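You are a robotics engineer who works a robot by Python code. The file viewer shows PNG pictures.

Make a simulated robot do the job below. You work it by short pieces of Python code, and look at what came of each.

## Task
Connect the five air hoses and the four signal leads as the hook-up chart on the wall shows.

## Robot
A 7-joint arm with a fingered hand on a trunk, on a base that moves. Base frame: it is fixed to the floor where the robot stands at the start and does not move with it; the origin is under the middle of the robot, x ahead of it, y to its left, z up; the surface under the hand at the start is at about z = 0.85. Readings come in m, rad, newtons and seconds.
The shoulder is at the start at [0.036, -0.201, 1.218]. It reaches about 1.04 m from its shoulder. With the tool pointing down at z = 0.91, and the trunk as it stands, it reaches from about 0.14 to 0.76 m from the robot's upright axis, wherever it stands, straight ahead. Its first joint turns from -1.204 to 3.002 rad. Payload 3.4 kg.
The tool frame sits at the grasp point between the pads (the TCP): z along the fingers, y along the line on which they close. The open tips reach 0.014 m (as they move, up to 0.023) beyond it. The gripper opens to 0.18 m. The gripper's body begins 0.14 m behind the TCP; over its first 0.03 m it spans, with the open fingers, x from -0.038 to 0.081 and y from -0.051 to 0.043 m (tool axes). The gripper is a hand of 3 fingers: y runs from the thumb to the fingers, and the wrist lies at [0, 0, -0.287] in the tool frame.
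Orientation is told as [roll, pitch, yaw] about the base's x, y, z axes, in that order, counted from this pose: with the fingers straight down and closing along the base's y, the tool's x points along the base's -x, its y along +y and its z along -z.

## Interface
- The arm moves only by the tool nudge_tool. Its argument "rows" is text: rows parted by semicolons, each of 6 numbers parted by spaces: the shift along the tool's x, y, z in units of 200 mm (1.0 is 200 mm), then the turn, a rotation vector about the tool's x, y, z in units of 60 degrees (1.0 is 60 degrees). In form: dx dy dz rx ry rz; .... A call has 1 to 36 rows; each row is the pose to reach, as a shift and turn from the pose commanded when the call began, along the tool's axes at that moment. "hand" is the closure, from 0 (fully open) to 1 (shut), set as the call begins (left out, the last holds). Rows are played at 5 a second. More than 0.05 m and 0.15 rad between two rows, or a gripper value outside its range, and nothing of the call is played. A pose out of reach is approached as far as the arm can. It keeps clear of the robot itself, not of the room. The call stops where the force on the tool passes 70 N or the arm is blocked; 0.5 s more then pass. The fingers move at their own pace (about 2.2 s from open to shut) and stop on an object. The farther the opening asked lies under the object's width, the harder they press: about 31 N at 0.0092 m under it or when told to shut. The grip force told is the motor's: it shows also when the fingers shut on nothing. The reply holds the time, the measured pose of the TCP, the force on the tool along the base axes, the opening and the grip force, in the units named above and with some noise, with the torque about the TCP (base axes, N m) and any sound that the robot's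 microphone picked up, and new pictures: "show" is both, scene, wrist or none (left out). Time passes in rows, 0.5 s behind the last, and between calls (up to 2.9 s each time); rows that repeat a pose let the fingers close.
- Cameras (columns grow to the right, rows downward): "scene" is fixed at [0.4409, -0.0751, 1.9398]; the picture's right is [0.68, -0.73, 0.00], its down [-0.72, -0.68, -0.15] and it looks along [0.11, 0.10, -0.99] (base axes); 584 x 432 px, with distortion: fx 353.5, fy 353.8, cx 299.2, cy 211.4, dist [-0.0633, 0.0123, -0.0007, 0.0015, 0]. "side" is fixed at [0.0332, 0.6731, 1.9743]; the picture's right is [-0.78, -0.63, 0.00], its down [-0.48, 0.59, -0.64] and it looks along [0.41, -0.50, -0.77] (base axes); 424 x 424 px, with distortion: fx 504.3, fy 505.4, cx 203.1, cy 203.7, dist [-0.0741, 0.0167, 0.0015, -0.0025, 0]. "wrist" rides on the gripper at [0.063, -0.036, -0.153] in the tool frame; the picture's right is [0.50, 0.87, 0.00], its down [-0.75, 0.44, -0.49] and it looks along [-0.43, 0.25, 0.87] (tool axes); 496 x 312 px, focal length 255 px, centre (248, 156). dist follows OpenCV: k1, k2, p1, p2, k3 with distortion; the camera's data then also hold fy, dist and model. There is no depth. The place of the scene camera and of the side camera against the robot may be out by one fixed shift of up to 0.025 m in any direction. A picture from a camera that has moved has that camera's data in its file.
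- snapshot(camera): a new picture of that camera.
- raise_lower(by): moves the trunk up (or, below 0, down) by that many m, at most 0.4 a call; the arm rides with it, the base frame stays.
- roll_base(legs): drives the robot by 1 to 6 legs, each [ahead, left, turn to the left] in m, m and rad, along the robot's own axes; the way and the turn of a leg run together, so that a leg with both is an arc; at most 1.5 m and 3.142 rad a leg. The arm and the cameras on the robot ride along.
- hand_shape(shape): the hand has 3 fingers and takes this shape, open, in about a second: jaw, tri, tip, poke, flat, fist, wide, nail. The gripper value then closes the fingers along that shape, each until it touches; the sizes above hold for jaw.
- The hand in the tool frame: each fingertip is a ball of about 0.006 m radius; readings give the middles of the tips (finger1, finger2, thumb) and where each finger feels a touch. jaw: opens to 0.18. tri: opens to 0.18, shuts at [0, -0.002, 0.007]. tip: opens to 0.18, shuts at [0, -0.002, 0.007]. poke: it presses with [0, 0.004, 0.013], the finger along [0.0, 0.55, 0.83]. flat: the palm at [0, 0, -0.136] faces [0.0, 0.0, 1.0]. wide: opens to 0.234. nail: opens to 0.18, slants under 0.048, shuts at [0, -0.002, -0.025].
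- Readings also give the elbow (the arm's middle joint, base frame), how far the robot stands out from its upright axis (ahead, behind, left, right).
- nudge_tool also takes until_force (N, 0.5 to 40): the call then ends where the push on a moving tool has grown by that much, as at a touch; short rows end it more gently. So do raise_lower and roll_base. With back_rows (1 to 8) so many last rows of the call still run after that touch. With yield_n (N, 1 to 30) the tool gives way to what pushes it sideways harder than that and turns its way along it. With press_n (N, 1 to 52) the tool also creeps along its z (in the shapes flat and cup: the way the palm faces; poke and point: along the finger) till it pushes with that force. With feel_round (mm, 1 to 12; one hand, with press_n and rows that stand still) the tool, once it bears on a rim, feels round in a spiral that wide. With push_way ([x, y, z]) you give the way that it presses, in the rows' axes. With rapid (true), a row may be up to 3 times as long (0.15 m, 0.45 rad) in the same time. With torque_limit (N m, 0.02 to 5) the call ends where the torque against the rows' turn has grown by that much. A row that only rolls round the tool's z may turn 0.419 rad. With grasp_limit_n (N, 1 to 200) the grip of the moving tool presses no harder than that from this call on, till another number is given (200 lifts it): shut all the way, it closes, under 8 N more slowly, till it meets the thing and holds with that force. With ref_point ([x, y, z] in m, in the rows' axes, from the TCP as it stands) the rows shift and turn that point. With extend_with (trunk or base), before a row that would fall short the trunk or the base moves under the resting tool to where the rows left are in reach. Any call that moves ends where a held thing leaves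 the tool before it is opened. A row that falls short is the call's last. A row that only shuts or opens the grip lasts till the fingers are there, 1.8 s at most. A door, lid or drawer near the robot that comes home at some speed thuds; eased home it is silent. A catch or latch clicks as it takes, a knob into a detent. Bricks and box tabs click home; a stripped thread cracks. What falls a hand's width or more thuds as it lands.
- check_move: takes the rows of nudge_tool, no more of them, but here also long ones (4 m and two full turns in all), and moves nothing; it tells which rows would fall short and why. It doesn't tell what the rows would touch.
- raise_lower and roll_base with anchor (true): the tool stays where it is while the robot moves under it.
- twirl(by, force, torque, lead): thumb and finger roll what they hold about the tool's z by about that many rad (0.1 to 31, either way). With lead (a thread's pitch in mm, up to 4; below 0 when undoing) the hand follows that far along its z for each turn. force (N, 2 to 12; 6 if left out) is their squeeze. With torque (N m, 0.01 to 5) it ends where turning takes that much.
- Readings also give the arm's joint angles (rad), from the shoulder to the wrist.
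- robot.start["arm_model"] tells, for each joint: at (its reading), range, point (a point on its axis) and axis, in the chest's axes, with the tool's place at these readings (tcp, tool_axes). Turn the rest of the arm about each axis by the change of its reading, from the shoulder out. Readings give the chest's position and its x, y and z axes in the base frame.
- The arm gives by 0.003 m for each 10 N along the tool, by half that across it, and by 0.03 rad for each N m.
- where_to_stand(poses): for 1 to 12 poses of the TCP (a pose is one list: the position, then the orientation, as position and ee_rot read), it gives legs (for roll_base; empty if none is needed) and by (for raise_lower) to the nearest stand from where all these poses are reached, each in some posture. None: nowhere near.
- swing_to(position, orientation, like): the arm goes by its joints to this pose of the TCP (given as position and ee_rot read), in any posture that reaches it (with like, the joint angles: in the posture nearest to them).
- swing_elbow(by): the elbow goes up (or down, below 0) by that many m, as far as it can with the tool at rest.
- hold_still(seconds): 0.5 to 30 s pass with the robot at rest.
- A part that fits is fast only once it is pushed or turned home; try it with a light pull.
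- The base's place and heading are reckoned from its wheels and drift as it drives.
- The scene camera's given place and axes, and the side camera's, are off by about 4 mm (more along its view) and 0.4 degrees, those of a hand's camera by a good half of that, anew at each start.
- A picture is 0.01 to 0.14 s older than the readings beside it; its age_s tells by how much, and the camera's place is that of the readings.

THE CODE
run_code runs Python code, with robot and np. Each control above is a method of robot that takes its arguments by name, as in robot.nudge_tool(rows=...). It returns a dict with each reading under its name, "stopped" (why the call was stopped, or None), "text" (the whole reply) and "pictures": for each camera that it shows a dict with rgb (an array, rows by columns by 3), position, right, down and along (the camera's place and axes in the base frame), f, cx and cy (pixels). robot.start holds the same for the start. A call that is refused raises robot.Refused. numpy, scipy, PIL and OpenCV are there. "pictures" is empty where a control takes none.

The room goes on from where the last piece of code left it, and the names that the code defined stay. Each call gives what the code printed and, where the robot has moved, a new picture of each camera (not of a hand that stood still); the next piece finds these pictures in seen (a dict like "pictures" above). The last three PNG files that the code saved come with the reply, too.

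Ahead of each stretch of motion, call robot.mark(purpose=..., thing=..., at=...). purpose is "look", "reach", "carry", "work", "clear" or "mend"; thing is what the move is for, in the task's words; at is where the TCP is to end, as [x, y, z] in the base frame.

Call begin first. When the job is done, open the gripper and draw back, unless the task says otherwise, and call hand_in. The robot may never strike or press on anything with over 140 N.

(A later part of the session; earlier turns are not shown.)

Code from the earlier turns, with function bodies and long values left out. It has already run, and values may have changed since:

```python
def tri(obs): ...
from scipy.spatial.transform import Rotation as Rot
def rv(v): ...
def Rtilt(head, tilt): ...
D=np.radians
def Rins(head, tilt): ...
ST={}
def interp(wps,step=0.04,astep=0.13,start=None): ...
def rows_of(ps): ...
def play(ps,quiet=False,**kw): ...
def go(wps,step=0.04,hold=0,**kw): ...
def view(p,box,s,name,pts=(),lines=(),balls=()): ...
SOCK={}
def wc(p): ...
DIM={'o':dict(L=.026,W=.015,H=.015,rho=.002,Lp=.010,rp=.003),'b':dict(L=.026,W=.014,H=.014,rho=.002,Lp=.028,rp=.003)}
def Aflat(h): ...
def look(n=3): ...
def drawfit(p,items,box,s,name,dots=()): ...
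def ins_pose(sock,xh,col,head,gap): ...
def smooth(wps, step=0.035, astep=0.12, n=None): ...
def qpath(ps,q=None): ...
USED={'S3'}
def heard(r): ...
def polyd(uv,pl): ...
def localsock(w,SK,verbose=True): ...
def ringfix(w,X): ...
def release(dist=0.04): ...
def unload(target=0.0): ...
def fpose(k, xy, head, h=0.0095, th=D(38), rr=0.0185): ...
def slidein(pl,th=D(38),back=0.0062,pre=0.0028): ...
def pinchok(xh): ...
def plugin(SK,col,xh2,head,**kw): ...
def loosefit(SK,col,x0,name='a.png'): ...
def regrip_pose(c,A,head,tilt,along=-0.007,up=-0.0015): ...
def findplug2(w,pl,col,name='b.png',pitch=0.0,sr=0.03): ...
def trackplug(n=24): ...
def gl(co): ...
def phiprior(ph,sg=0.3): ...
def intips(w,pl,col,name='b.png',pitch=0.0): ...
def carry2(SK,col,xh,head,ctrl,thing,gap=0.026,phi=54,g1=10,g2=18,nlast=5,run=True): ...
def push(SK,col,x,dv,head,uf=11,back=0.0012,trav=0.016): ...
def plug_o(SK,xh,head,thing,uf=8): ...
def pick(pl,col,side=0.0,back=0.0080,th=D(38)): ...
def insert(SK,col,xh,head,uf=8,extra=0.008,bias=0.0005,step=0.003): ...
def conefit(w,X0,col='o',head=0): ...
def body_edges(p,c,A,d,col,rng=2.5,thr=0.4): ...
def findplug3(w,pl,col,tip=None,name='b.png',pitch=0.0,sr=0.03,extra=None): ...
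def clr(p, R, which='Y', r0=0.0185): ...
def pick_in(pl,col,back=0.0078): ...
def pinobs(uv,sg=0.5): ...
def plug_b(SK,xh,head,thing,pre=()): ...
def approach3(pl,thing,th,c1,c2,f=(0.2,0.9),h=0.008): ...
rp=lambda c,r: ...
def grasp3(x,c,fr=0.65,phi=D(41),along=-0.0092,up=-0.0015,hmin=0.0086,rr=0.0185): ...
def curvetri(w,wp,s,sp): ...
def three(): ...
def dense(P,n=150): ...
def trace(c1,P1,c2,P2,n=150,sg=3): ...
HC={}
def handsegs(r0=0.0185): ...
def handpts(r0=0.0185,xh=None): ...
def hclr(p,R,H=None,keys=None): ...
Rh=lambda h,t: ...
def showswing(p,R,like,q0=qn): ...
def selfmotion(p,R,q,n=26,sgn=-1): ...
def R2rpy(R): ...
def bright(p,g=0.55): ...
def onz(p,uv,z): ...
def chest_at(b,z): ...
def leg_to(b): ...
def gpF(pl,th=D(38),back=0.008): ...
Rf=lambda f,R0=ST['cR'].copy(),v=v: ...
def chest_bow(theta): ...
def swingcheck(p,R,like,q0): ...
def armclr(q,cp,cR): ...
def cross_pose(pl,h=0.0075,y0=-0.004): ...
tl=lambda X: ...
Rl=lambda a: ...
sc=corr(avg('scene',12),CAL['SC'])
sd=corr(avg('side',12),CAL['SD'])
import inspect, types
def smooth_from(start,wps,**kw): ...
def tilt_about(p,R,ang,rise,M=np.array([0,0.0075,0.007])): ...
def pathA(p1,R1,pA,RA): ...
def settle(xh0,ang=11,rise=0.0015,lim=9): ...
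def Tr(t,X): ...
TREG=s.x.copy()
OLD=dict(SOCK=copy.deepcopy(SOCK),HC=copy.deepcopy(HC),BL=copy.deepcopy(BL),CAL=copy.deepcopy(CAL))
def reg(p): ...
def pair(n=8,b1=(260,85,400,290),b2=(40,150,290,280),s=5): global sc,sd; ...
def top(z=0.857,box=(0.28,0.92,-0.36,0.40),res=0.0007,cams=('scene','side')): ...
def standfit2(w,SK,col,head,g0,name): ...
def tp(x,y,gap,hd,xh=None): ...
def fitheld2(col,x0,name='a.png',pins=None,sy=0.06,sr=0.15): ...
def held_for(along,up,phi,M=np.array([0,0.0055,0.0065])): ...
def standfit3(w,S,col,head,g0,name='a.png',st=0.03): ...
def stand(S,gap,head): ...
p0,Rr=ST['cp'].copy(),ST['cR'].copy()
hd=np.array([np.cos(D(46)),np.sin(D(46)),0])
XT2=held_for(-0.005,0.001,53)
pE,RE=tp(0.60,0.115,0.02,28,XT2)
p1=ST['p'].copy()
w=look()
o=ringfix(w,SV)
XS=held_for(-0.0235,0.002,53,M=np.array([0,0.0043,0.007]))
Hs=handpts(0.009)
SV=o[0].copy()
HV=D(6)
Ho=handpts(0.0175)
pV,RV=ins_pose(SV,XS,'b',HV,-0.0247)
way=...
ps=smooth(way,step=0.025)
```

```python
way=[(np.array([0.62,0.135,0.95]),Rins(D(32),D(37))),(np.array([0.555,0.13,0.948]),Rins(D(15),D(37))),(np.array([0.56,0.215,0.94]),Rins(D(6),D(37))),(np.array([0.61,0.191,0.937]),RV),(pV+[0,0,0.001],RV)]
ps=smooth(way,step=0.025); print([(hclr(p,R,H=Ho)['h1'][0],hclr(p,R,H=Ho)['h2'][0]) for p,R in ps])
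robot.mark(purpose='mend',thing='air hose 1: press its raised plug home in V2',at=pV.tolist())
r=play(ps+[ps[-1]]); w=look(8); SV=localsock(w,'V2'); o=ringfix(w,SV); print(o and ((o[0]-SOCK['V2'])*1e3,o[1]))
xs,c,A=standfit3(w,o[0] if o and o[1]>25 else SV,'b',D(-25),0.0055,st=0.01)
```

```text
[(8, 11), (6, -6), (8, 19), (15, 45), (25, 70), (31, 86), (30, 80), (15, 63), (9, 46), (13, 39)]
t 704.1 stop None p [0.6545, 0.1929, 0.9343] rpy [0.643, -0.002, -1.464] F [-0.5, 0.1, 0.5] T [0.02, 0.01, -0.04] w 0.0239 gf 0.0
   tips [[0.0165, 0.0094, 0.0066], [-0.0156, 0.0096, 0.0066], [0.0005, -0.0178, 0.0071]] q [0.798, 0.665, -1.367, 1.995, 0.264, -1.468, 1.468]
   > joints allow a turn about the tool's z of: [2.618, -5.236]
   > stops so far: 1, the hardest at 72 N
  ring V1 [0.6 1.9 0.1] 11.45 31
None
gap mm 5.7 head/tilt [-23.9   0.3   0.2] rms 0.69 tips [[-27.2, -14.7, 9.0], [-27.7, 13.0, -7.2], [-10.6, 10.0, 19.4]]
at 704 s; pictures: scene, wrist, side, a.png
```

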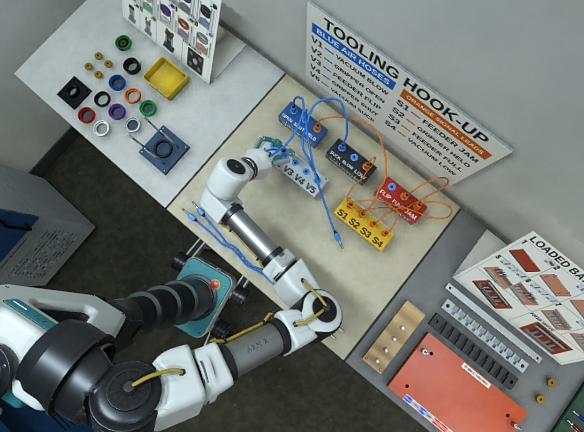

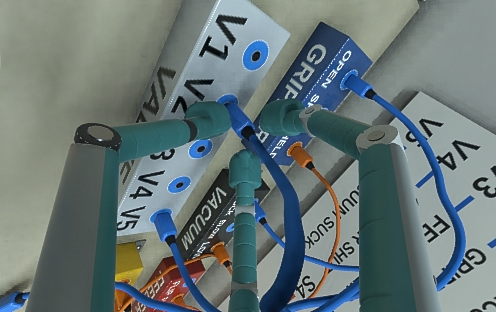

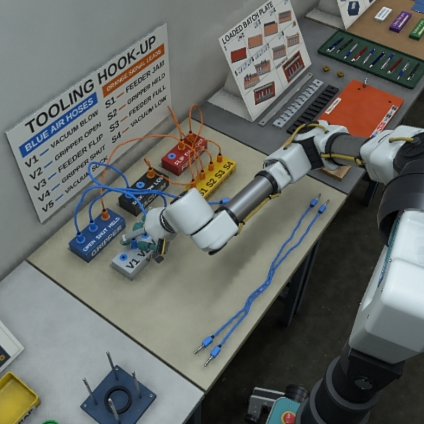

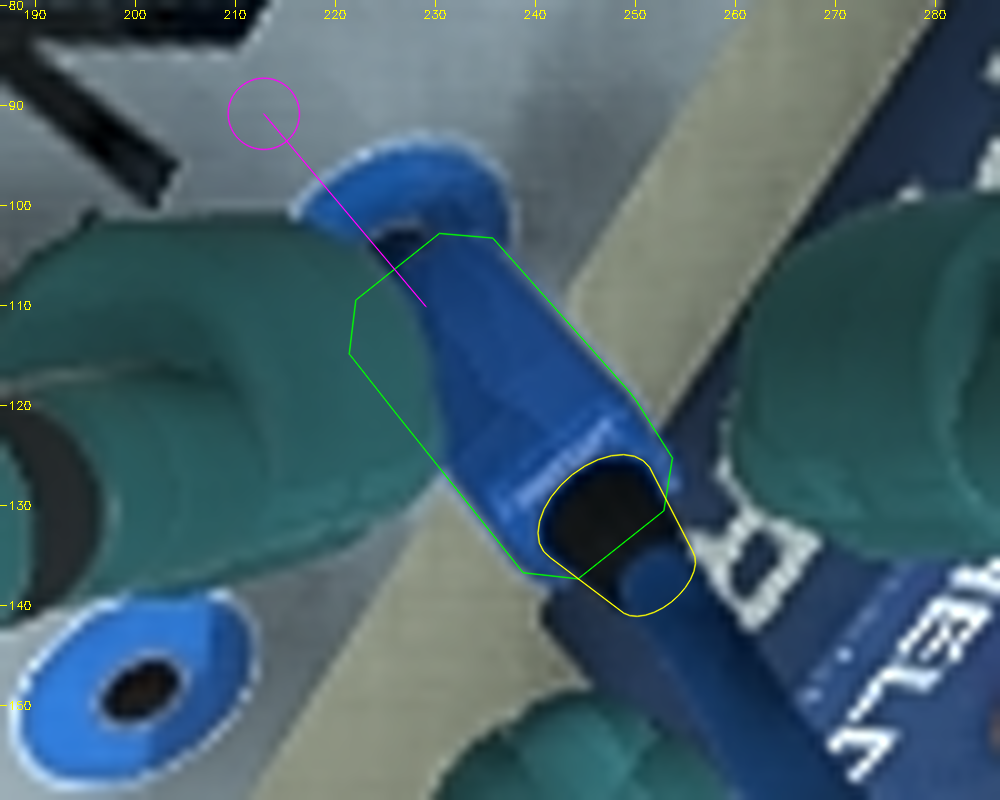

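```python
p0,Rr=ST['cp'].copy(),ST['cR'].copy(); hd=np.array([np.cos(HV),np.sin(HV),0]); p1=p0+hd*0.0023-Rr[:,0]*0.0012
robot.mark(purpose='work',thing='air hose 1: press plug home in V2',at=(p1-[0,0,0.01]).tolist())
r=play([(p1,Rr)]*2,hand=0.968,grasp_limit_n=10)
r=go([(p1-[0,0,0.005],Rr,0.004),(p1-hd*0.005-[0,0,0.022],Rr,0.0035)],until_force=20); print(heard(r))
w=look(8); SV2=localsock(w,'V2'); xs,c,A=standfit3(w,SV2,'b',D(-25),0.001,st=0.005)
```

```text
t 705.1 stop None p [0.6557, 0.1912, 0.9344] rpy [0.643, -0.004, -1.466] F [-2.3, 1.2, 2.1] T [0.01, 0.02, 0.02] w 0.0094 gf 5.1
   tips [[0.0089, 0.0053, 0.0081], [-0.0076, 0.0045, 0.0065], [0.0003, -0.0088, 0.0066]] q [0.798, 0.667, -1.365, 1.991, 0.265, -1.463, 1.464]
   > touch: [[0.0045, 0.0045, 0.0094], [-0.0031, 0.0042, 0.0095], [-0.0017, -0.0078, 0.0103]]
   > joints allow a turn about the tool's z of: [2.618, -5.236]
   > stops so far: 1, the hardest at 72 N
t 707.1 stop None p [0.652, 0.1919, 0.9235] rpy [0.657, 0.002, -1.465] F [-4.2, -0.5, 16.9] T [0.02, -0.16, -0.01] w 0.0093 gf 9.7
   tips [[0.0071, 0.0064, 0.0053], [-0.0075, 0.005, 0.0065], [-0.0002, -0.0034, 0.0039]] q [0.771, 0.663, -1.372, 1.972, 0.223, -1.436, 1.475]
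   > touch: [[0.0054, 0.0053, 0.012], [-0.0055, 0.0057, 0.012], [-0.0025, -0.0015, 0.0103]]
   > joints allow a turn about the tool's z of: [2.618, -5.236]
   > stops so far: 1, the hardest at 72 N
[]
gap mm -5.9 head/tilt [-44.9  -1.8   0.1] rms 1.83 tips [[-29.0, -1.7, 8.4], [-26.7, 7.7, -2.7], [-23.8, 9.5, 8.2]]
at 707 s; pictures: scene, wrist, side, a.png
```

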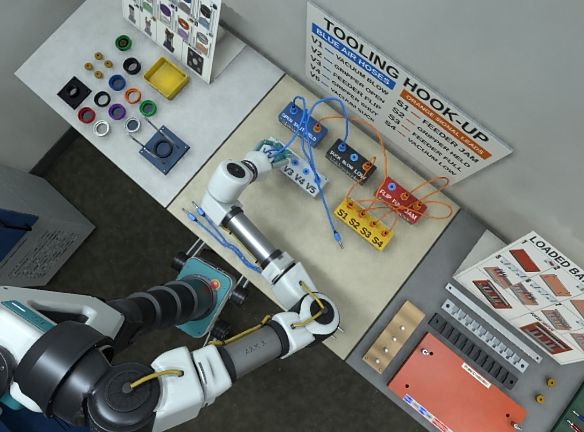

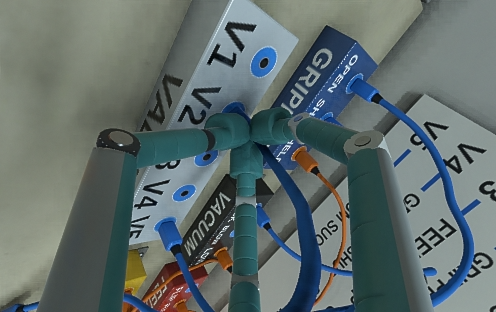

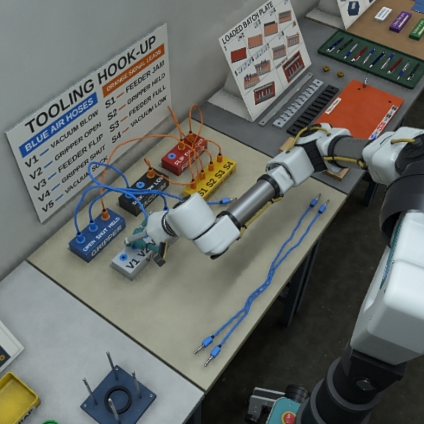

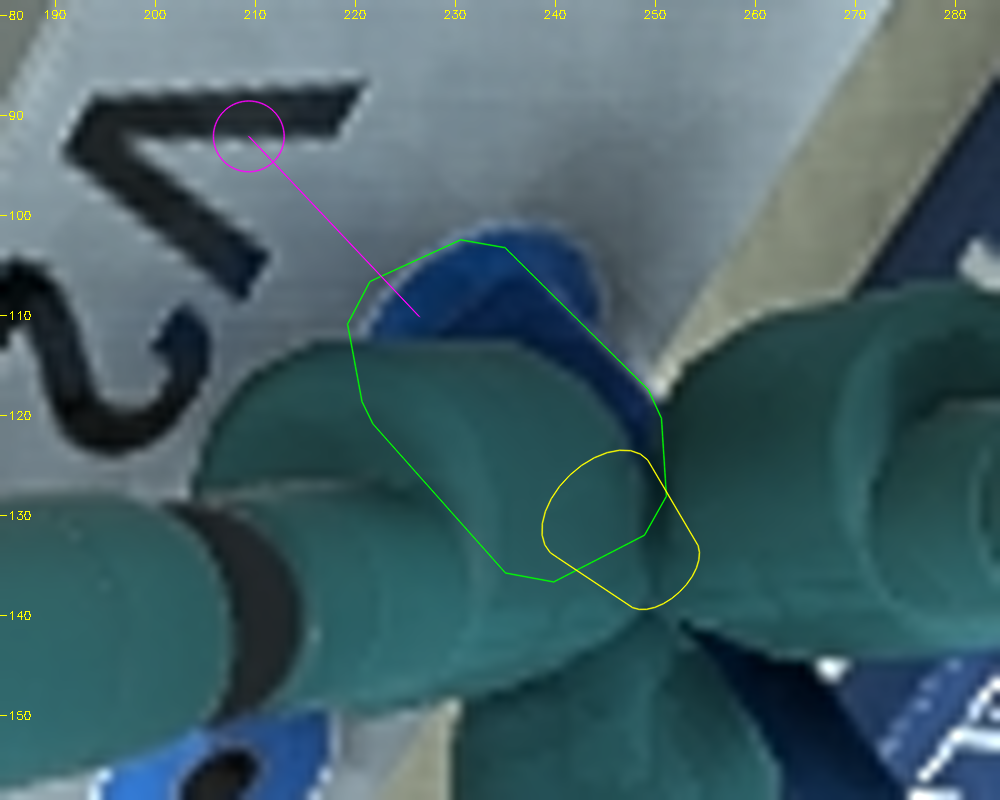

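```python
p0,Rr=ST['cp'].copy(),ST['cR'].copy()
r=go([(p0-hd*0.006-[0,0,0.012],Rr,0.0035)],until_force=13); print(heard(r))
w=look(8); SV2=localsock(w,'V2'); q=dict(w); q['rgb']=np.clip(w['rgb'].astype(float)*2.0,0,255).astype(np.uint8); drawfit(q,[stand(SV2,0.0,D(-24))+(DIM['b'],)],(205,90,275,160),14,'a.png')
```

```text
t 708.7 stop stopped in row 4: the force on the tool changed by as much as was asked; the commanded pose now lies on the row's line, as far along as the tool got p [0.6512, 0.1927, 0.9242] rpy [0.686, 0.007, -1.463] F [-2.8, -1.4, 8.6] T [0.01, -0.08, 0.0] w 0.0083 gf 7.9
   tips [[0.0057, 0.0059, 0.0049], [-0.0075, 0.005, 0.0065], [0.0002, -0.0041, 0.0051]] q [0.752, 0.665, -1.37, 1.979, 0.176, -1.431, 1.489]
   > touch: [[0.0057, 0.005, 0.0112], [-0.0046, 0.0062, 0.0121], [-0.001, -0.0013, 0.0083]]
   > joints allow a turn about the tool's z of: [2.618, -5.236]
   > stops so far: 1, the hardest at 72 N
   > stopped in row 4: the force on the tool changed by as much as was asked; the commanded pose now lies on the row's line, as far along as the tool got
[]
at 709 s; pictures: scene, wrist, side, a.png
```

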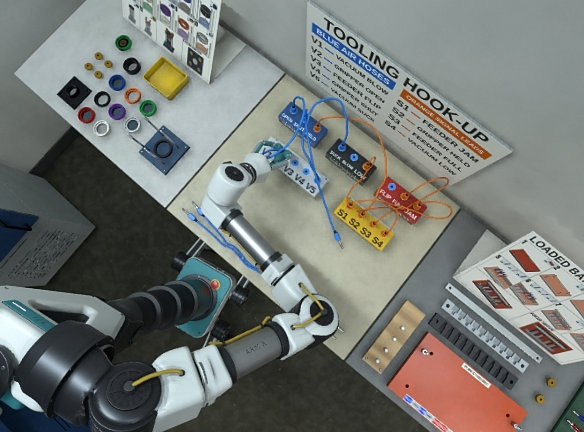

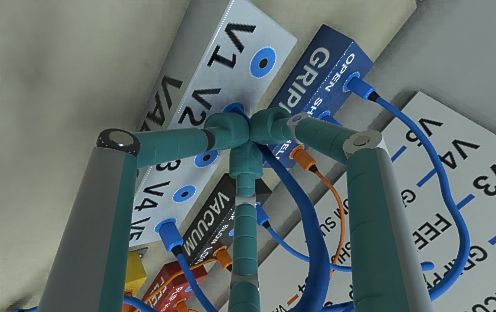

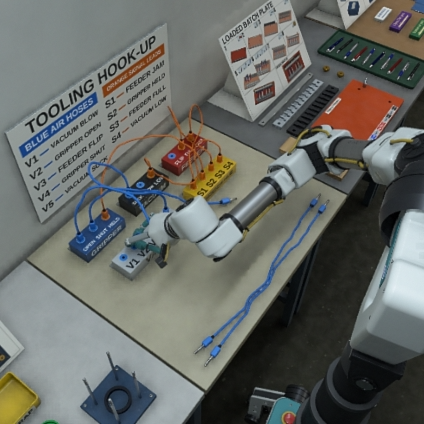

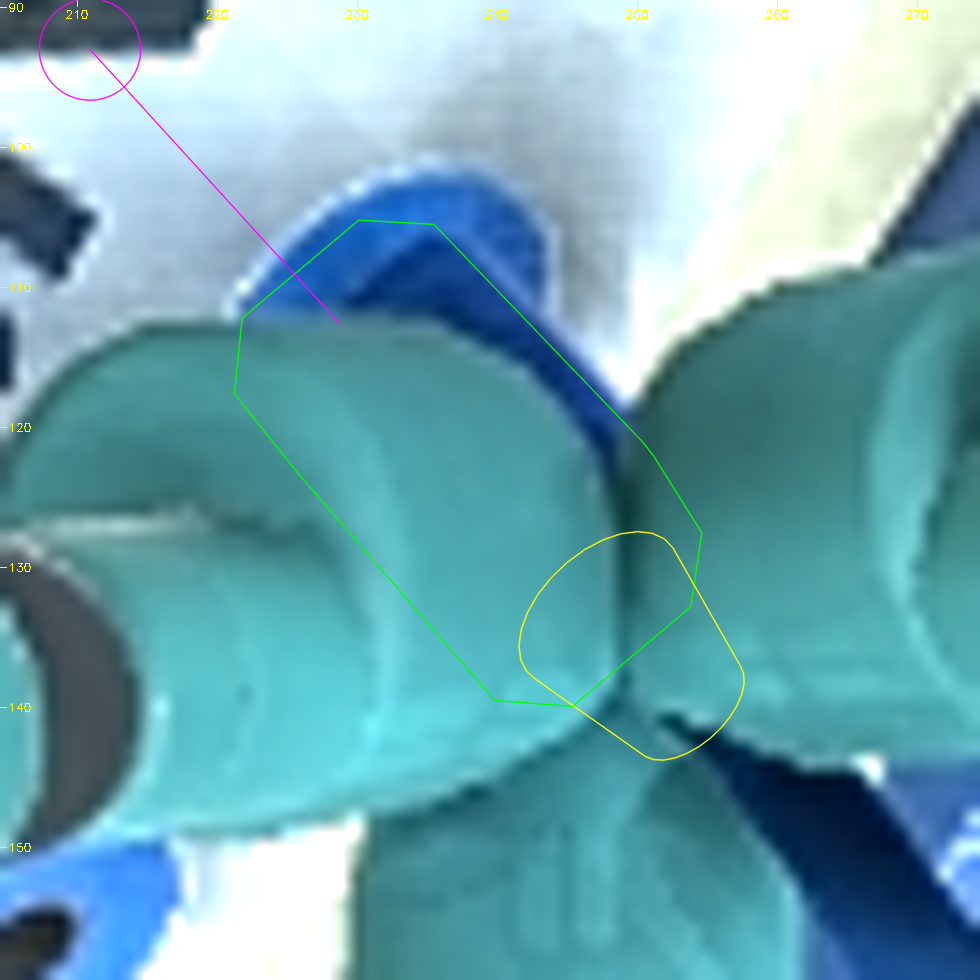

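```python
p0,Rr=ST['cp'].copy(),ST['cR'].copy()
robot.mark(purpose='clear',thing='air hose 1 in V2',at=(p0-hd*0.045+[0,0,0.012]).tolist())
r=play([(p0+[0,0,0.005],Rr),(p0+[0,0,0.008],Rr),(p0-hd*0.006+[0,0,0.01],Rr),(p0-hd*0.022+[0,0,0.012],Rr),(p0-hd*0.045+[0,0,0.012],Rr)],hand=0.865,grasp_limit_n=12)
w=look(10); SV=localsock(w,'V2'); o=ringfix(w,SV); print(o and ((o[0]-SOCK['V2'])*1e3,o[1]))
xs,c,A=standfit3(w,o[0] if o and o[1]>25 else SV,'b',D(-25),0.0,st=0.01)
top(box=(0.28,0.76,-0.36,0.32),res=0.0007)
```

```text
t 710.4 stop None p [0.6072, 0.1894, 0.9323] rpy [0.677, 0.007, -1.464] F [0.1, 0.0, 0.6] T [0.0, -0.02, 0.02] w 0.0255 gf 0.0
   tips [[0.0165, 0.0087, 0.0069], [-0.0174, 0.0101, 0.0072], [0.0002, -0.0191, 0.0076]] q [0.716, 0.689, -1.395, 2.108, 0.138, -1.525, 1.534]
   > joints allow a turn about the tool's z of: [2.618, -5.236]
   > stops so far: 1, the hardest at 72 N
None
gap mm -2.8 head/tilt [-10.6  -0.6   0. ] rms 1.4 tips [[-34.5, -3.6, 49.6], [-34.6, 28.5, 38.6], [-16.3, 17.8, 65.3]]
at 710 s; pictures: scene, wrist, side, a.png, t1.png, t2.png
```

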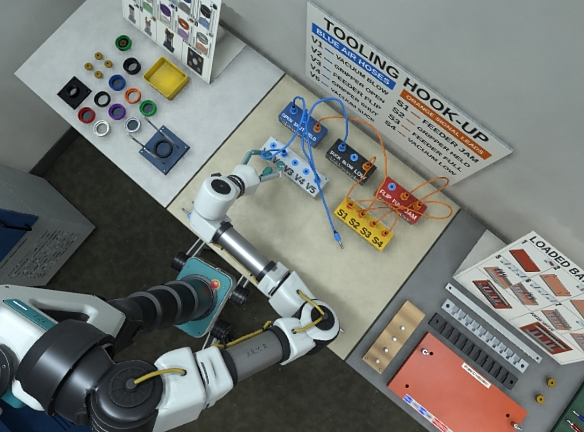

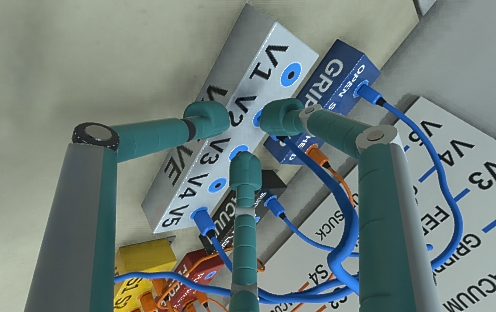

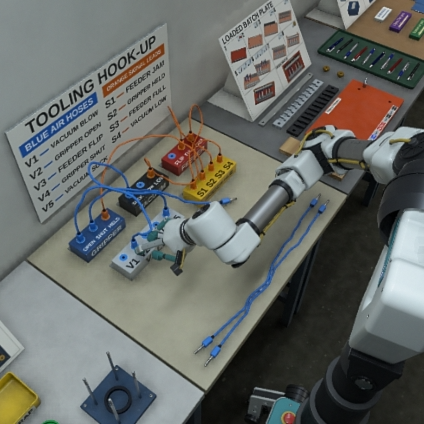

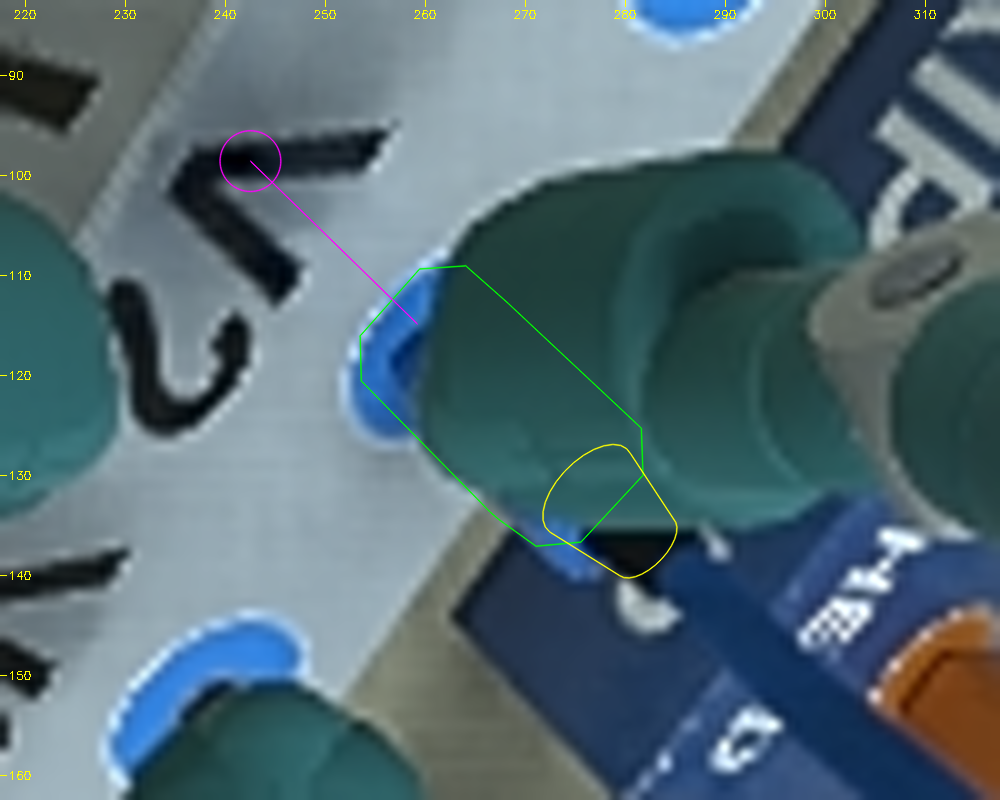

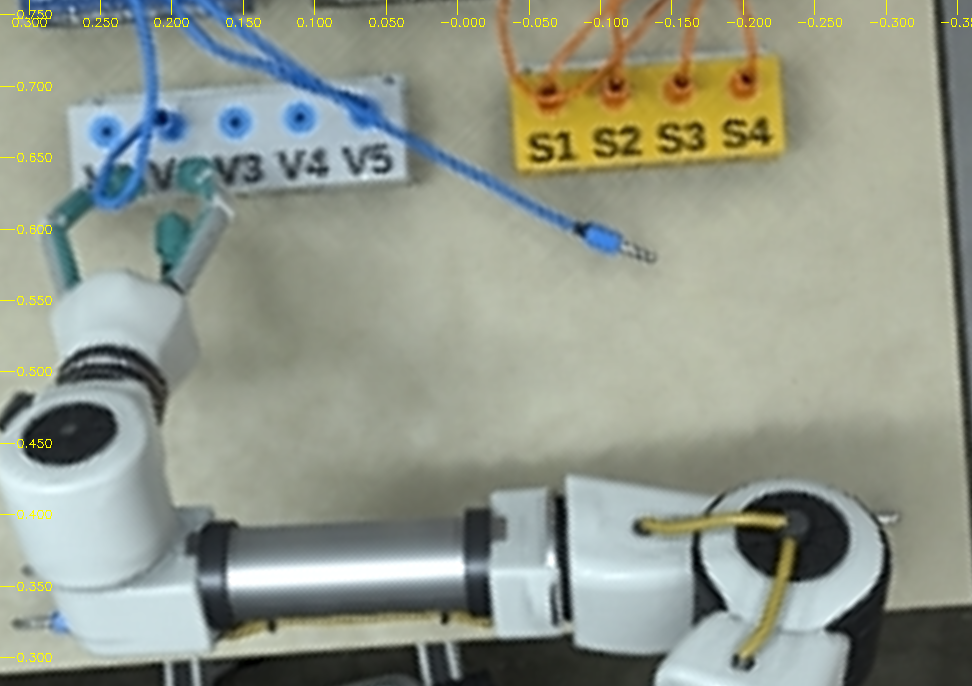

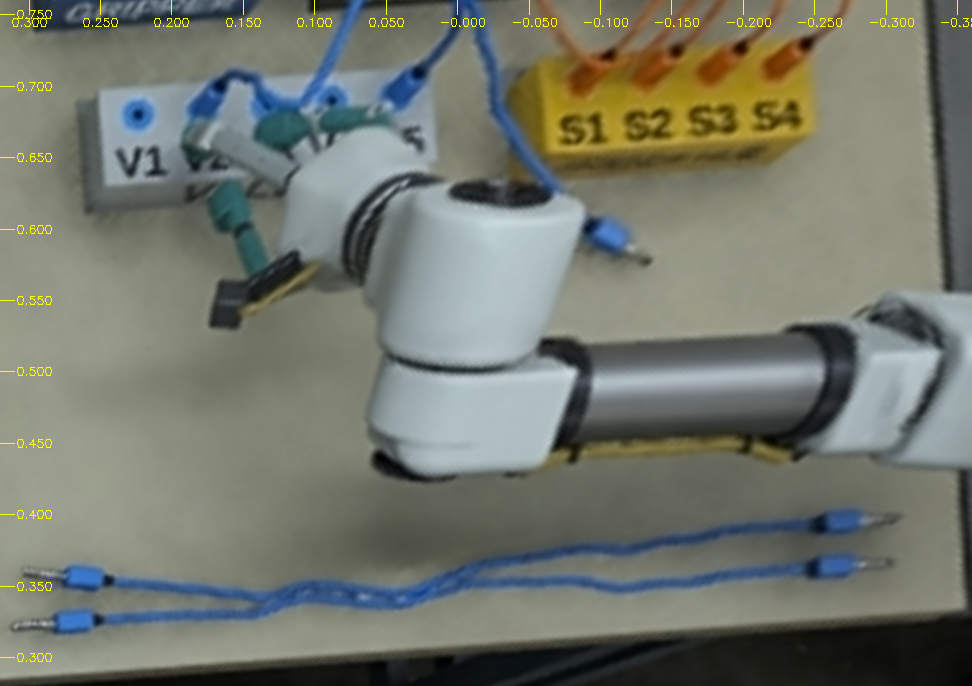

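```python
pair(n=12,b1=(285,85,385,260),b2=(70,140,250,240),s=6)
view(sc,(322,222,356,258),24,'c.png')
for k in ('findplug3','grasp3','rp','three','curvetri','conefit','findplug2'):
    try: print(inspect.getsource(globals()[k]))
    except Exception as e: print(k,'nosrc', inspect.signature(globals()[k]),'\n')
```

```text
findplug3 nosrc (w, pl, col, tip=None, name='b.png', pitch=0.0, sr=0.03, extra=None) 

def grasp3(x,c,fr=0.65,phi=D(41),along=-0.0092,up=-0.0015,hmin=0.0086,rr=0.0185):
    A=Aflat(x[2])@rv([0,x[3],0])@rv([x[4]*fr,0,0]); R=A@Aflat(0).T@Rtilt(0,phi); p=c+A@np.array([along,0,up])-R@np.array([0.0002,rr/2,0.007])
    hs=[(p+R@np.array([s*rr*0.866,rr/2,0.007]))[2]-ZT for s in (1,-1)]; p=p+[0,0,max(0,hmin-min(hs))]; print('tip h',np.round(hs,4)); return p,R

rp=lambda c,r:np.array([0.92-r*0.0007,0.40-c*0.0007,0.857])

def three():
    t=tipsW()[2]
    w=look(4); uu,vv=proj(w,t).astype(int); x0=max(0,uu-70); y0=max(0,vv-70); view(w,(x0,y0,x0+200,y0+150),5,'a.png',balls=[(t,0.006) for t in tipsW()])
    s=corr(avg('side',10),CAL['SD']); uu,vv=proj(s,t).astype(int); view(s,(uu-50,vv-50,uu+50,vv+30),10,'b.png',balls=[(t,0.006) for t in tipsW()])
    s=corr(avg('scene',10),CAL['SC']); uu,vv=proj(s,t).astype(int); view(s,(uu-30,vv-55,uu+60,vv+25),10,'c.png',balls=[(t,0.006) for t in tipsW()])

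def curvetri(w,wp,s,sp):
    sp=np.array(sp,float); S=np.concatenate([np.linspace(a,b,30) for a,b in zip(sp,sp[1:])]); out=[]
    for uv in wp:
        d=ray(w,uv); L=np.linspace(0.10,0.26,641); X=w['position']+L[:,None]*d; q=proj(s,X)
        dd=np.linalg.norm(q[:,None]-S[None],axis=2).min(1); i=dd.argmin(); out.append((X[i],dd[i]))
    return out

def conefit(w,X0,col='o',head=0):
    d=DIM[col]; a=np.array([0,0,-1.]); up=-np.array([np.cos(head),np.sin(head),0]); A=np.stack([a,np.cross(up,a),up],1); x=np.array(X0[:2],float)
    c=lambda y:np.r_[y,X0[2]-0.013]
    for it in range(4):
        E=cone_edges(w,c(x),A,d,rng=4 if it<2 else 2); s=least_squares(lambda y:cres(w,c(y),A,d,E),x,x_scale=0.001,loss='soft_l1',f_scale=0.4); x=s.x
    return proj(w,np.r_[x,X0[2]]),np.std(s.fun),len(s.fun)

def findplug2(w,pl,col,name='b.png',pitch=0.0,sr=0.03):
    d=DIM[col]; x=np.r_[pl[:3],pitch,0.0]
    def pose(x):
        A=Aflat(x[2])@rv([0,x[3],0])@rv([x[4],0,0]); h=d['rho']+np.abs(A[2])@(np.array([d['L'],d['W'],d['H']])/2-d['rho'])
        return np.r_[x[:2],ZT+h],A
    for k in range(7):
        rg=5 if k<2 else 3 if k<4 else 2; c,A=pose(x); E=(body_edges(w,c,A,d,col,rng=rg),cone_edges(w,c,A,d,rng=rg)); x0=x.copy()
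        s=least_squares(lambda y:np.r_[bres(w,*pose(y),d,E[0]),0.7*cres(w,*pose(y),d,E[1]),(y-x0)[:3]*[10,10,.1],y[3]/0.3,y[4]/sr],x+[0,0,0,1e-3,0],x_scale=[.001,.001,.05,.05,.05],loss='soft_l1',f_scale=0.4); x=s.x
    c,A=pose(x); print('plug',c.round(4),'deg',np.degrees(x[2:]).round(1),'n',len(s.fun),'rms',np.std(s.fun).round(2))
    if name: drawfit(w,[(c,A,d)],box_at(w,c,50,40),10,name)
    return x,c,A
at 710 s; pictures: a.png, b.png, c.png
```

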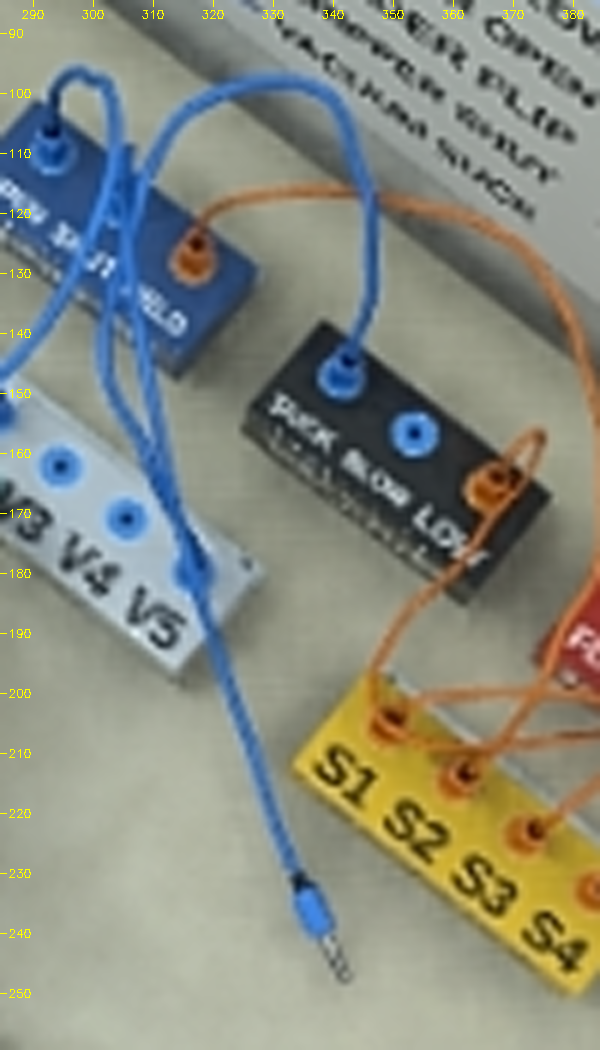

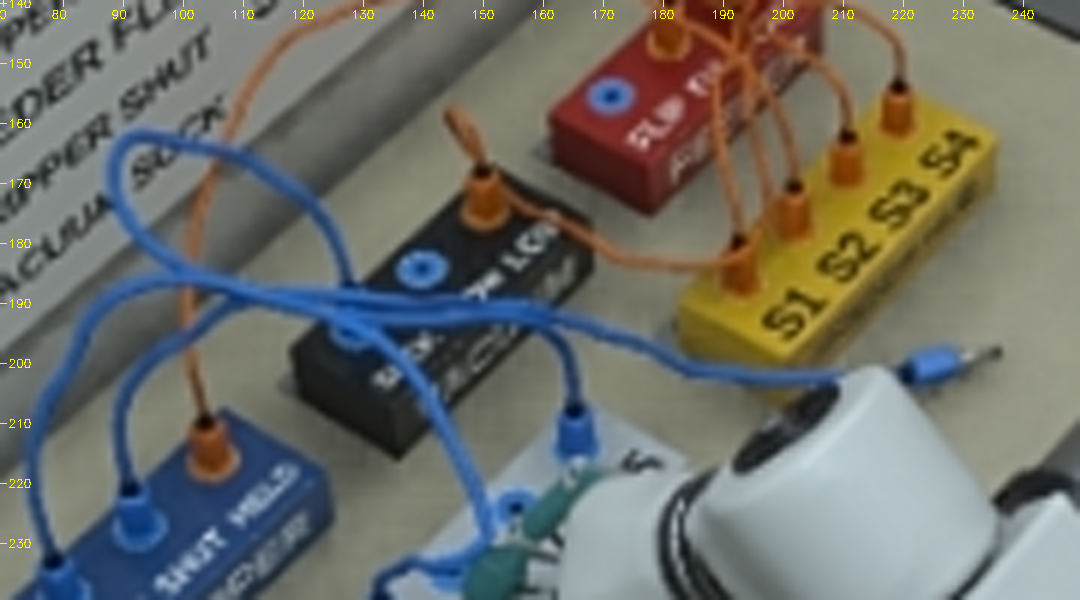

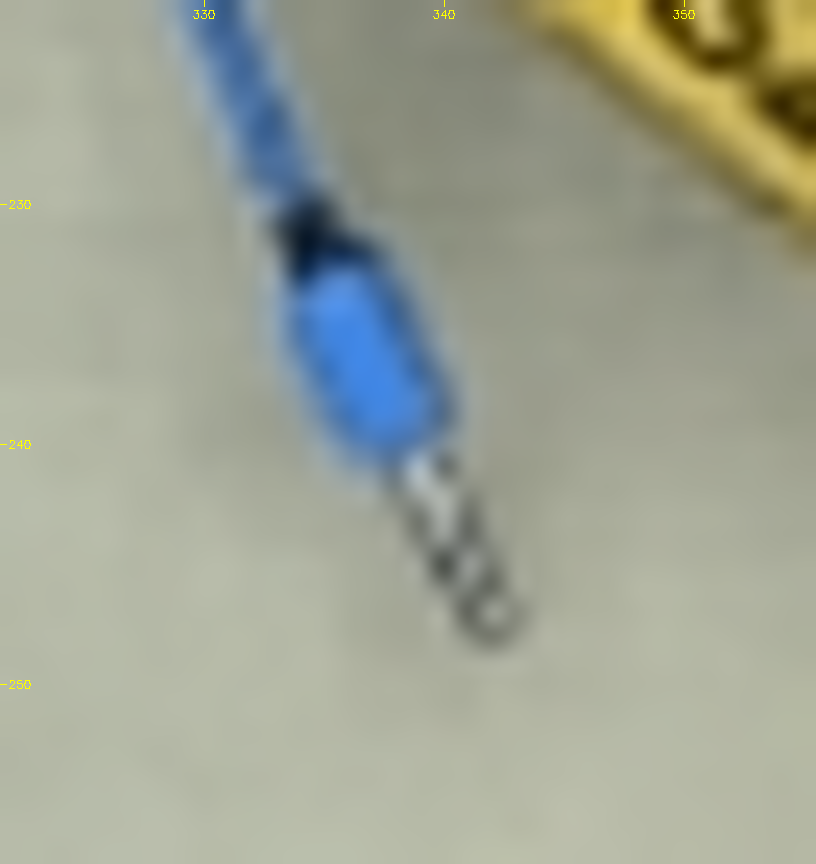

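```python
Pb=tri([(sc,np.array([336.7,236.3])),(sd,np.array([224.7,200.5]))]); Pt=tri([(sc,np.array([342,247.3])),(sd,np.array([235.5,198]))]); Pk=tri([(sc,np.array([334.3,231.5])),(sd,np.array([220,202]))])
print(Pb,Pt,Pk); d=Pt[0]-Pk[0]; print(np.linalg.norm(d),np.degrees(np.arctan2(d[1],d[0])),np.degrees(np.arcsin(-d[2]/np.linalg.norm(d))))
HC['h3']=trace(sc,[(304.5,114),(305,109.5),(305.5,118),(306.5,130),(308.5,146),(312,162),(317,178),(322,196),(328,214),(333.5,230)],sd,[(90.5,220),(90,208),(96,198),(108,189.5),(122,188),(140,190),(158,191.5),(172,195),(186,201),(205,202.5),(219,202)])
HC['h2']=trace(sc,[(343,143),(346,133),(346.3,120),(343.5,106),(337,99),(327,98.7),(316,103),(309,113),(304,128),(301.7,143),(304,152),(310,164),(316,175)],sd,[(127.5,187),(124,177),(116,169),(104,164),(92,162),(88.5,169),(91,178),(100,185),(116,190),(135,193),(153,192),(162,196),(165.3,206)])
print(HC['h3'][::5].round(3).tolist()); print(HC['h2'][::5].round(3).tolist())
```

```text
(array([ 0.59292807, -0.10084707,  0.86329386]), [array([ 0.03257772, -0.12677232]), array([0.09819897, 0.01814529])]) (array([ 0.58038189, -0.13600696,  0.85265655]), [array([ 0.01076887, -0.0335932 ]), array([ 0.00177685, -0.00260656])]) (array([ 0.59821431, -0.08553365,  0.86639483]), [array([ 0.02716856, -0.10636338]), array([0.07559664, 0.01379876])])
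0.055265642129877106 -109.45851663439069 14.393875475803664
len 0.475  ray miss mean 0.5 max 1.9 mm
len 0.462  ray miss mean 0.7 max 6.2 mm
[[0.791, 0.223, 0.938], [0.787, 0.219, 0.963], [0.78, 0.212, 0.986], [0.771, 0.203, 1.007], [0.759, 0.192, 1.026], [0.745, 0.178, 1.04], [0.728, 0.16, 1.043], [0.713, 0.141, 1.035], [0.699, 0.123, 1.025], [0.686, 0.104, 1.016], [0.675, 0.085, 1.004], [0.667, 0.066, 0.989], [0.659, 0.05, 0.972], [0.652, 0.035, 0.954], [0.645, 0.02, 0.935], [0.638, 0.003, 0.918], [0.629, -0.016, 0.904], [0.62, -0.036, 0.892], [0.611, -0.057, 0.882], [0.601, -0.077, 0.872]]
[[0.805, 0.077, 0.931], [0.809, 0.078, 0.956], [0.816, 0.084, 0.979], [0.827, 0.095, 0.999], [0.838, 0.11, 1.015], [0.844, 0.127, 1.033], [0.843, 0.148, 1.045], [0.829, 0.168, 1.049], [0.809, 0.182, 1.049], [0.785, 0.186, 1.047], [0.761, 0.181, 1.043], [0.738, 0.171, 1.041], [0.716, 0.159, 1.038], [0.696, 0.145, 1.035], [0.68, 0.126, 1.032], [0.673, 0.105, 1.021], [0.67, 0.088, 1.003], [0.669, 0.075, 0.981], [0.67, 0.068, 0.957]]
at 710 s; pictures: none, as the robot has not moved
```

```python
print(OLD['BL'])
UB=np.array([np.cos(D(3.05)+TREG[3]),np.sin(D(3.05)+TREG[3])]); VB=np.array([-UB[1],UB[0]])
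BLK={'V':((SOCK['V1']+SOCK['V5'])[:2]/2,OLD['BL']['V'][1]),'Y':((SOCK['S1']+SOCK['S4'])[:2]/2,OLD['BL']['Y'][1]),'G':(SOCK['SHUT'][:2],0.077),'K':(SOCK['BLOW'][:2],0.077),'R':(SOCK['FULL'][:2],0.077)}
USED|={'SHUT','V2','OPEN','V5','SUCK','HELD','LOW','FULL','JAM','S1','S2','S3','S4'}
def bclr(p,R,H,skip=()):
    P,lab=H; X=p+P[:,:3]@R.T; o={}
    for k,(c0,hl) in BLK.items():
        q=X[:,:2]-c0; dx=np.maximum(np.maximum(-0.0495-q@UB,q@UB-0.02),0); dy=np.maximum(np.abs(q@VB)-hl,0); dz=np.maximum(X[:,2]-0.8895,0); d=np.sqrt(dx**2+dy**2+dz**2)-P[:,3]; i=d.argmin()
        if d[i]<0.02: o[k]=(int(round(d[i]*1e3)),str(lab[i]))
    for n in USED:
        if n in skip: continue
        d=np.hypot(np.maximum(np.linalg.norm(X[:,:2]-SOCK[n][:2],axis=1)-0.008,0),np.maximum(X[:,2]-0.922,0))-P[:,3]; i=d.argmin()
        if d[i]<0.015: o[n]=(int(round(d[i]*1e3)),str(lab[i]))
    return o
cP=Pb[0].copy(); xP=np.array([cP[0],cP[1],D(-109.5),D(14),0])
def grasp4(x,c,phi=45,roll=0,yaw=0,along=-0.0092,up=-0.003,rr=0.0185):
    A=Aflat(x[2])@rv([0,x[3],0])@rv([x[4],0,0]); A2=A@rv([D(roll),0,D(yaw)]); R=A2@Aflat(0).T@Rtilt(0,D(phi)); return c+A@np.array([along,0,up])-R@np.array([0.0002,rr/2,0.007]),R
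Ho=handpts(0.0185)
for phi in (35,42,50):
  for roll in (0,10,-10):
    p,R=grasp4(xP,cP,phi,roll); cl=hclr(p,R,H=Ho); print(phi,roll,bclr(p,R,Ho),{k:v for k,v in cl.items() if v[0]<12})
```

```text
{'Y': (array([ 0.6825, -0.1478]), 0.094), 'V': (array([0.6676, 0.1314]), 0.111)}
35 0 {'Y': (-7, 'f2m'), 'S1': (6, 'f2p')} {}
35 10 {'Y': (-7, 'f2m')} {}
35 -10 {'Y': (-7, 'f2m'), 'S1': (-1, 'f2p')} {'o3': (3, 'f2p'), 'o2': (6, 'f2p'), 'h3': (11, 'f1b')}
42 0 {'Y': (-7, 'f2m'), 'S1': (4, 'f2p')} {'o3': (9, 'f2p')}
42 10 {'Y': (-7, 'f2m'), 'S1': (12, 'f2p')} {}
42 -10 {'Y': (-7, 'f2m'), 'S1': (-2, 'f2p')} {'o3': (3, 'f2p'), 'o2': (9, 'f2p')}
50 0 {'Y': (-7, 'f2m'), 'S1': (4, 'f2p')} {'o3': (7, 'f2p')}
50 10 {'Y': (-7, 'f2m'), 'S1': (10, 'f2p')} {}
50 -10 {'Y': (-7, 'f2m'), 'S1': (1, 'f2p')} {'o3': (5, 'f2p')}
at 710 s; pictures: none, as the robot has not moved
```

```python
h3=HC['h3']
def straddle(i,head,tilt,roll,dz=-0.001,rr=0.0185):
    R=Rtilt(D(head),D(tilt)); a=np.array([np.cos(D(head)),np.sin(D(head)),0]); R=rv(a*D(roll))@R
    return h3[i]+[0,0,dz]-R@np.array([0,rr/2,0.007]),R
for i in range(len(h3)-5,len(h3)-20,-3):
    for tilt,roll in ((30,0),(30,10),(30,20),(20,10)):
        p,R=straddle(i,-112,tilt,roll); cl=hclr(p,R,H=Ho); print(h3[i].round(3),tilt,roll,bclr(p,R,Ho),{k:v for k,v in cl.items() if v[0]<12})
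```

```text
[ 0.609 -0.061  0.88 ] 30 0 {'Y': (-10, 'f2b'), 'S1': (14, 'f2m')} {'h3': (7, 'f1d')}
[ 0.609 -0.061  0.88 ] 30 10 {'Y': (-10, 'f2b')} {'h3': (7, 'f2d')}
[ 0.609 -0.061  0.88 ] 30 20 {'Y': (-7, 'f2b')} {'h3': (7, 'f2d')}
[ 0.609 -0.061  0.88 ] 20 10 {'Y': (-9, 'f2b')} {'h3': (7, 'f2d')}
[ 0.614 -0.048  0.886] 30 0 {'Y': (-10, 'f2b')} {'h3': (7, 'f1d')}
[ 0.614 -0.048  0.886] 30 10 {'Y': (-10, 'f2b')} {'h3': (7, 'f2d')}
[ 0.614 -0.048  0.886] 30 20 {'Y': (-7, 'f2b')} {'h3': (7, 'f2d')}
[ 0.614 -0.048  0.886] 20 10 {'Y': (-10, 'f2b')} {'h3': (7, 'f2d')}
[ 0.62  -0.036  0.892] 30 0 {'Y': (-8, 'f2b')} {'h3': (7, 'f1d')}
[ 0.62  -0.036  0.892] 30 10 {'Y': (-4, 'f2b')} {'h3': (7, 'f2d')}
[ 0.62  -0.036  0.892] 30 20 {'Y': (0, 'f2b')} {'h3': (7, 'f2d')}
[ 0.62  -0.036  0.892] 20 10 {'Y': (-3, 'f2b')} {'h3': (7, 'f2d')}
[ 0.626 -0.024  0.899] 30 0 {'Y': (4, 'f2b')} {'h3': (7, 'f1d')}
[ 0.626 -0.024  0.899] 30 10 {'Y': (7, 'f2b')} {'h3': (7, 'f2d')}
[ 0.626 -0.024  0.899] 30 20 {'Y': (10, 'f2b')} {'h3': (7, 'f2d')}
[ 0.626 -0.024  0.899] 20 10 {'Y': (7, 'f2b')} {'h3': (7, 'f2d')}
[ 0.631 -0.012  0.906] 30 0 {'Y': (17, 'f2b')} {'h3': (7, 'f1d')}
[ 0.631 -0.012  0.906] 30 10 {} {'h3': (7, 'f2d')}
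[ 0.631 -0.012  0.906] 30 20 {} {'h3': (7, 'f2d')}
[ 0.631 -0.012  0.906] 20 10 {} {'h3': (7, 'f2d')}
at 710 s; pictures: none, as the robot has not moved
```

```python
i0=len(h3)-17; pS,RS=straddle(i0,-114,32,4,dz=-0.004); print(h3[i0],pS,bclr(pS,RS,Ho))
R0=ST['cR']; v=Rot.from_matrix(R0.T@RS).as_rotvec(); print(np.degrees(np.linalg.norm(v)))
way=[(np.array([0.52,0.19,0.945]),R0@rv(v*0.05)),(np.array([0.50,0.06,0.98]),R0@rv(v*0.5)),(np.array([0.585,-0.03,0.99]),R0@rv(v*0.95)),(pS+[-0.004,-0.012,0.035],RS),(pS,RS)]
ps=smooth(way,step=0.03)
for (p,R),(q,e,m,el) in zip(ps,qpath(ps)):
    cl=hclr(p,R,H=Ho); print(p.round(3),{k:v_ for k,v_ in cl.items() if v_[0]<25},bclr(p,R,Ho),q.round(2),round(e,4))
```

```text
[ 0.63112944 -0.0119083   0.9061078 ] [ 0.62875691 -0.01537832  0.91291948] {'Y': (16, 'f2b')}
88.65019319996739
[0.593 0.187 0.936] {} {} [ 0.73  0.71 -1.42  2.15  0.16 -1.54  1.54] 0.0
[0.568 0.176 0.942] {} {} [ 0.77  0.75 -1.45  2.23  0.25 -1.58  1.52] 0.0
[0.553 0.158 0.948] {} {} [ 0.85  0.81 -1.49  2.29  0.38 -1.59  1.46] 0.0
[0.545 0.141 0.953] {} {} [ 0.95  0.85 -1.53  2.32  0.53 -1.58  1.4 ] 0.0
[0.541 0.123 0.958] {} {} [ 1.05  0.89 -1.58  2.33  0.68 -1.56  1.32] 0.0
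[0.54  0.106 0.962] {} {} [ 1.15  0.92 -1.63  2.32  0.82 -1.54  1.23] 0.0
[0.542 0.088 0.965] {} {} [ 1.25  0.93 -1.68  2.29  0.95 -1.53  1.12] 0.0
[0.545 0.071 0.967] {} {} [ 1.34  0.93 -1.74  2.25  1.07 -1.53  1.  ] 0.0
[0.55  0.055 0.969] {} {} [ 1.42  0.92 -1.79  2.19  1.18 -1.53  0.88] 0.0
[0.557 0.038 0.969] {} {} [ 1.48  0.9  -1.85  2.12  1.28 -1.54  0.75] 0.0
[0.566 0.023 0.968] {} {} [ 1.53  0.86 -1.9   2.04  1.36 -1.56  0.62] 0.0
[0.578 0.008 0.966] {} {} [ 1.56  0.82 -1.95  1.95  1.42 -1.58  0.49] 0.0
[ 0.591 -0.006  0.96 ] {} {} [ 1.57  0.76 -1.99  1.84  1.47 -1.6   0.36] 0.0
[ 0.609 -0.017  0.949] {'h3': (19, 'f2b')} {} [ 1.56  0.69 -2.03  1.71  1.5  -1.62  0.21] 0.0
[ 0.625 -0.019  0.926] {'h2': (20, 'palm'), 'h3': (9, 'f2d')} {} [ 1.51  0.61 -2.04  1.56  1.5  -1.62  0.11] 0.0
[ 0.629 -0.015  0.913] {'h2': (6, 'palm'), 'h3': (7, 'f2d')} {'Y': (16, 'f2b')} [ 1.48  0.59 -2.03  1.52  1.49 -1.62  0.09] 0.0
at 710 s; pictures: none, as the robot has not moved
```

```python
robot.mark(purpose='reach',thing='air hose 3, free plug (easing it clear of the yellow block)',at=[0.56,-0.085,0.87])
n_=np.array([-0.92,0.39,0]); pH=pS+n_*0.048+[-0.006,-0.014,-0.007]; RH=rv([0,0,D(-4)])@straddle(i0,-114,32,0)[1]
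ps2=ps+interp([(pS+n_*0.012+[0,0,-0.001],RS),(pH,RH)],0.013,start=(pS,RS))
t=robot.check_move(rows=rows_of(ps2))['text']; print(t[:40])
if t.startswith('every row'):
    r=play(ps2+[ps2[-1]]); w=look(8); view(w,(130,20,350,220),5,'c.png'); pair(b1=(285,150,385,270),b2=(130,150,270,250),s=7)
```

```text
every row is in reach
fingertips at the 
t 715.1 stop None p [0.5808, -0.0092, 0.9043] rpy [-0.557, -0.001, -0.49] F [-0.1, 0.0, -0.3] T [-0.02, 0.01, 0.01] w 0.0255 gf 0.1
   tips [[0.0165, 0.0087, 0.0069], [-0.0174, 0.0101, 0.0072], [0.0002, -0.0191, 0.0076]] q [1.251, 0.681, -1.691, 1.632, 1.388, -1.822, 0.183]
   > joints allow a turn about the tool's z of: [2.793, -3.142]
   > stops so far: 1, the hardest at 72 N
at 715 s; pictures: scene, wrist, side, c.png, a.png, b.png
```

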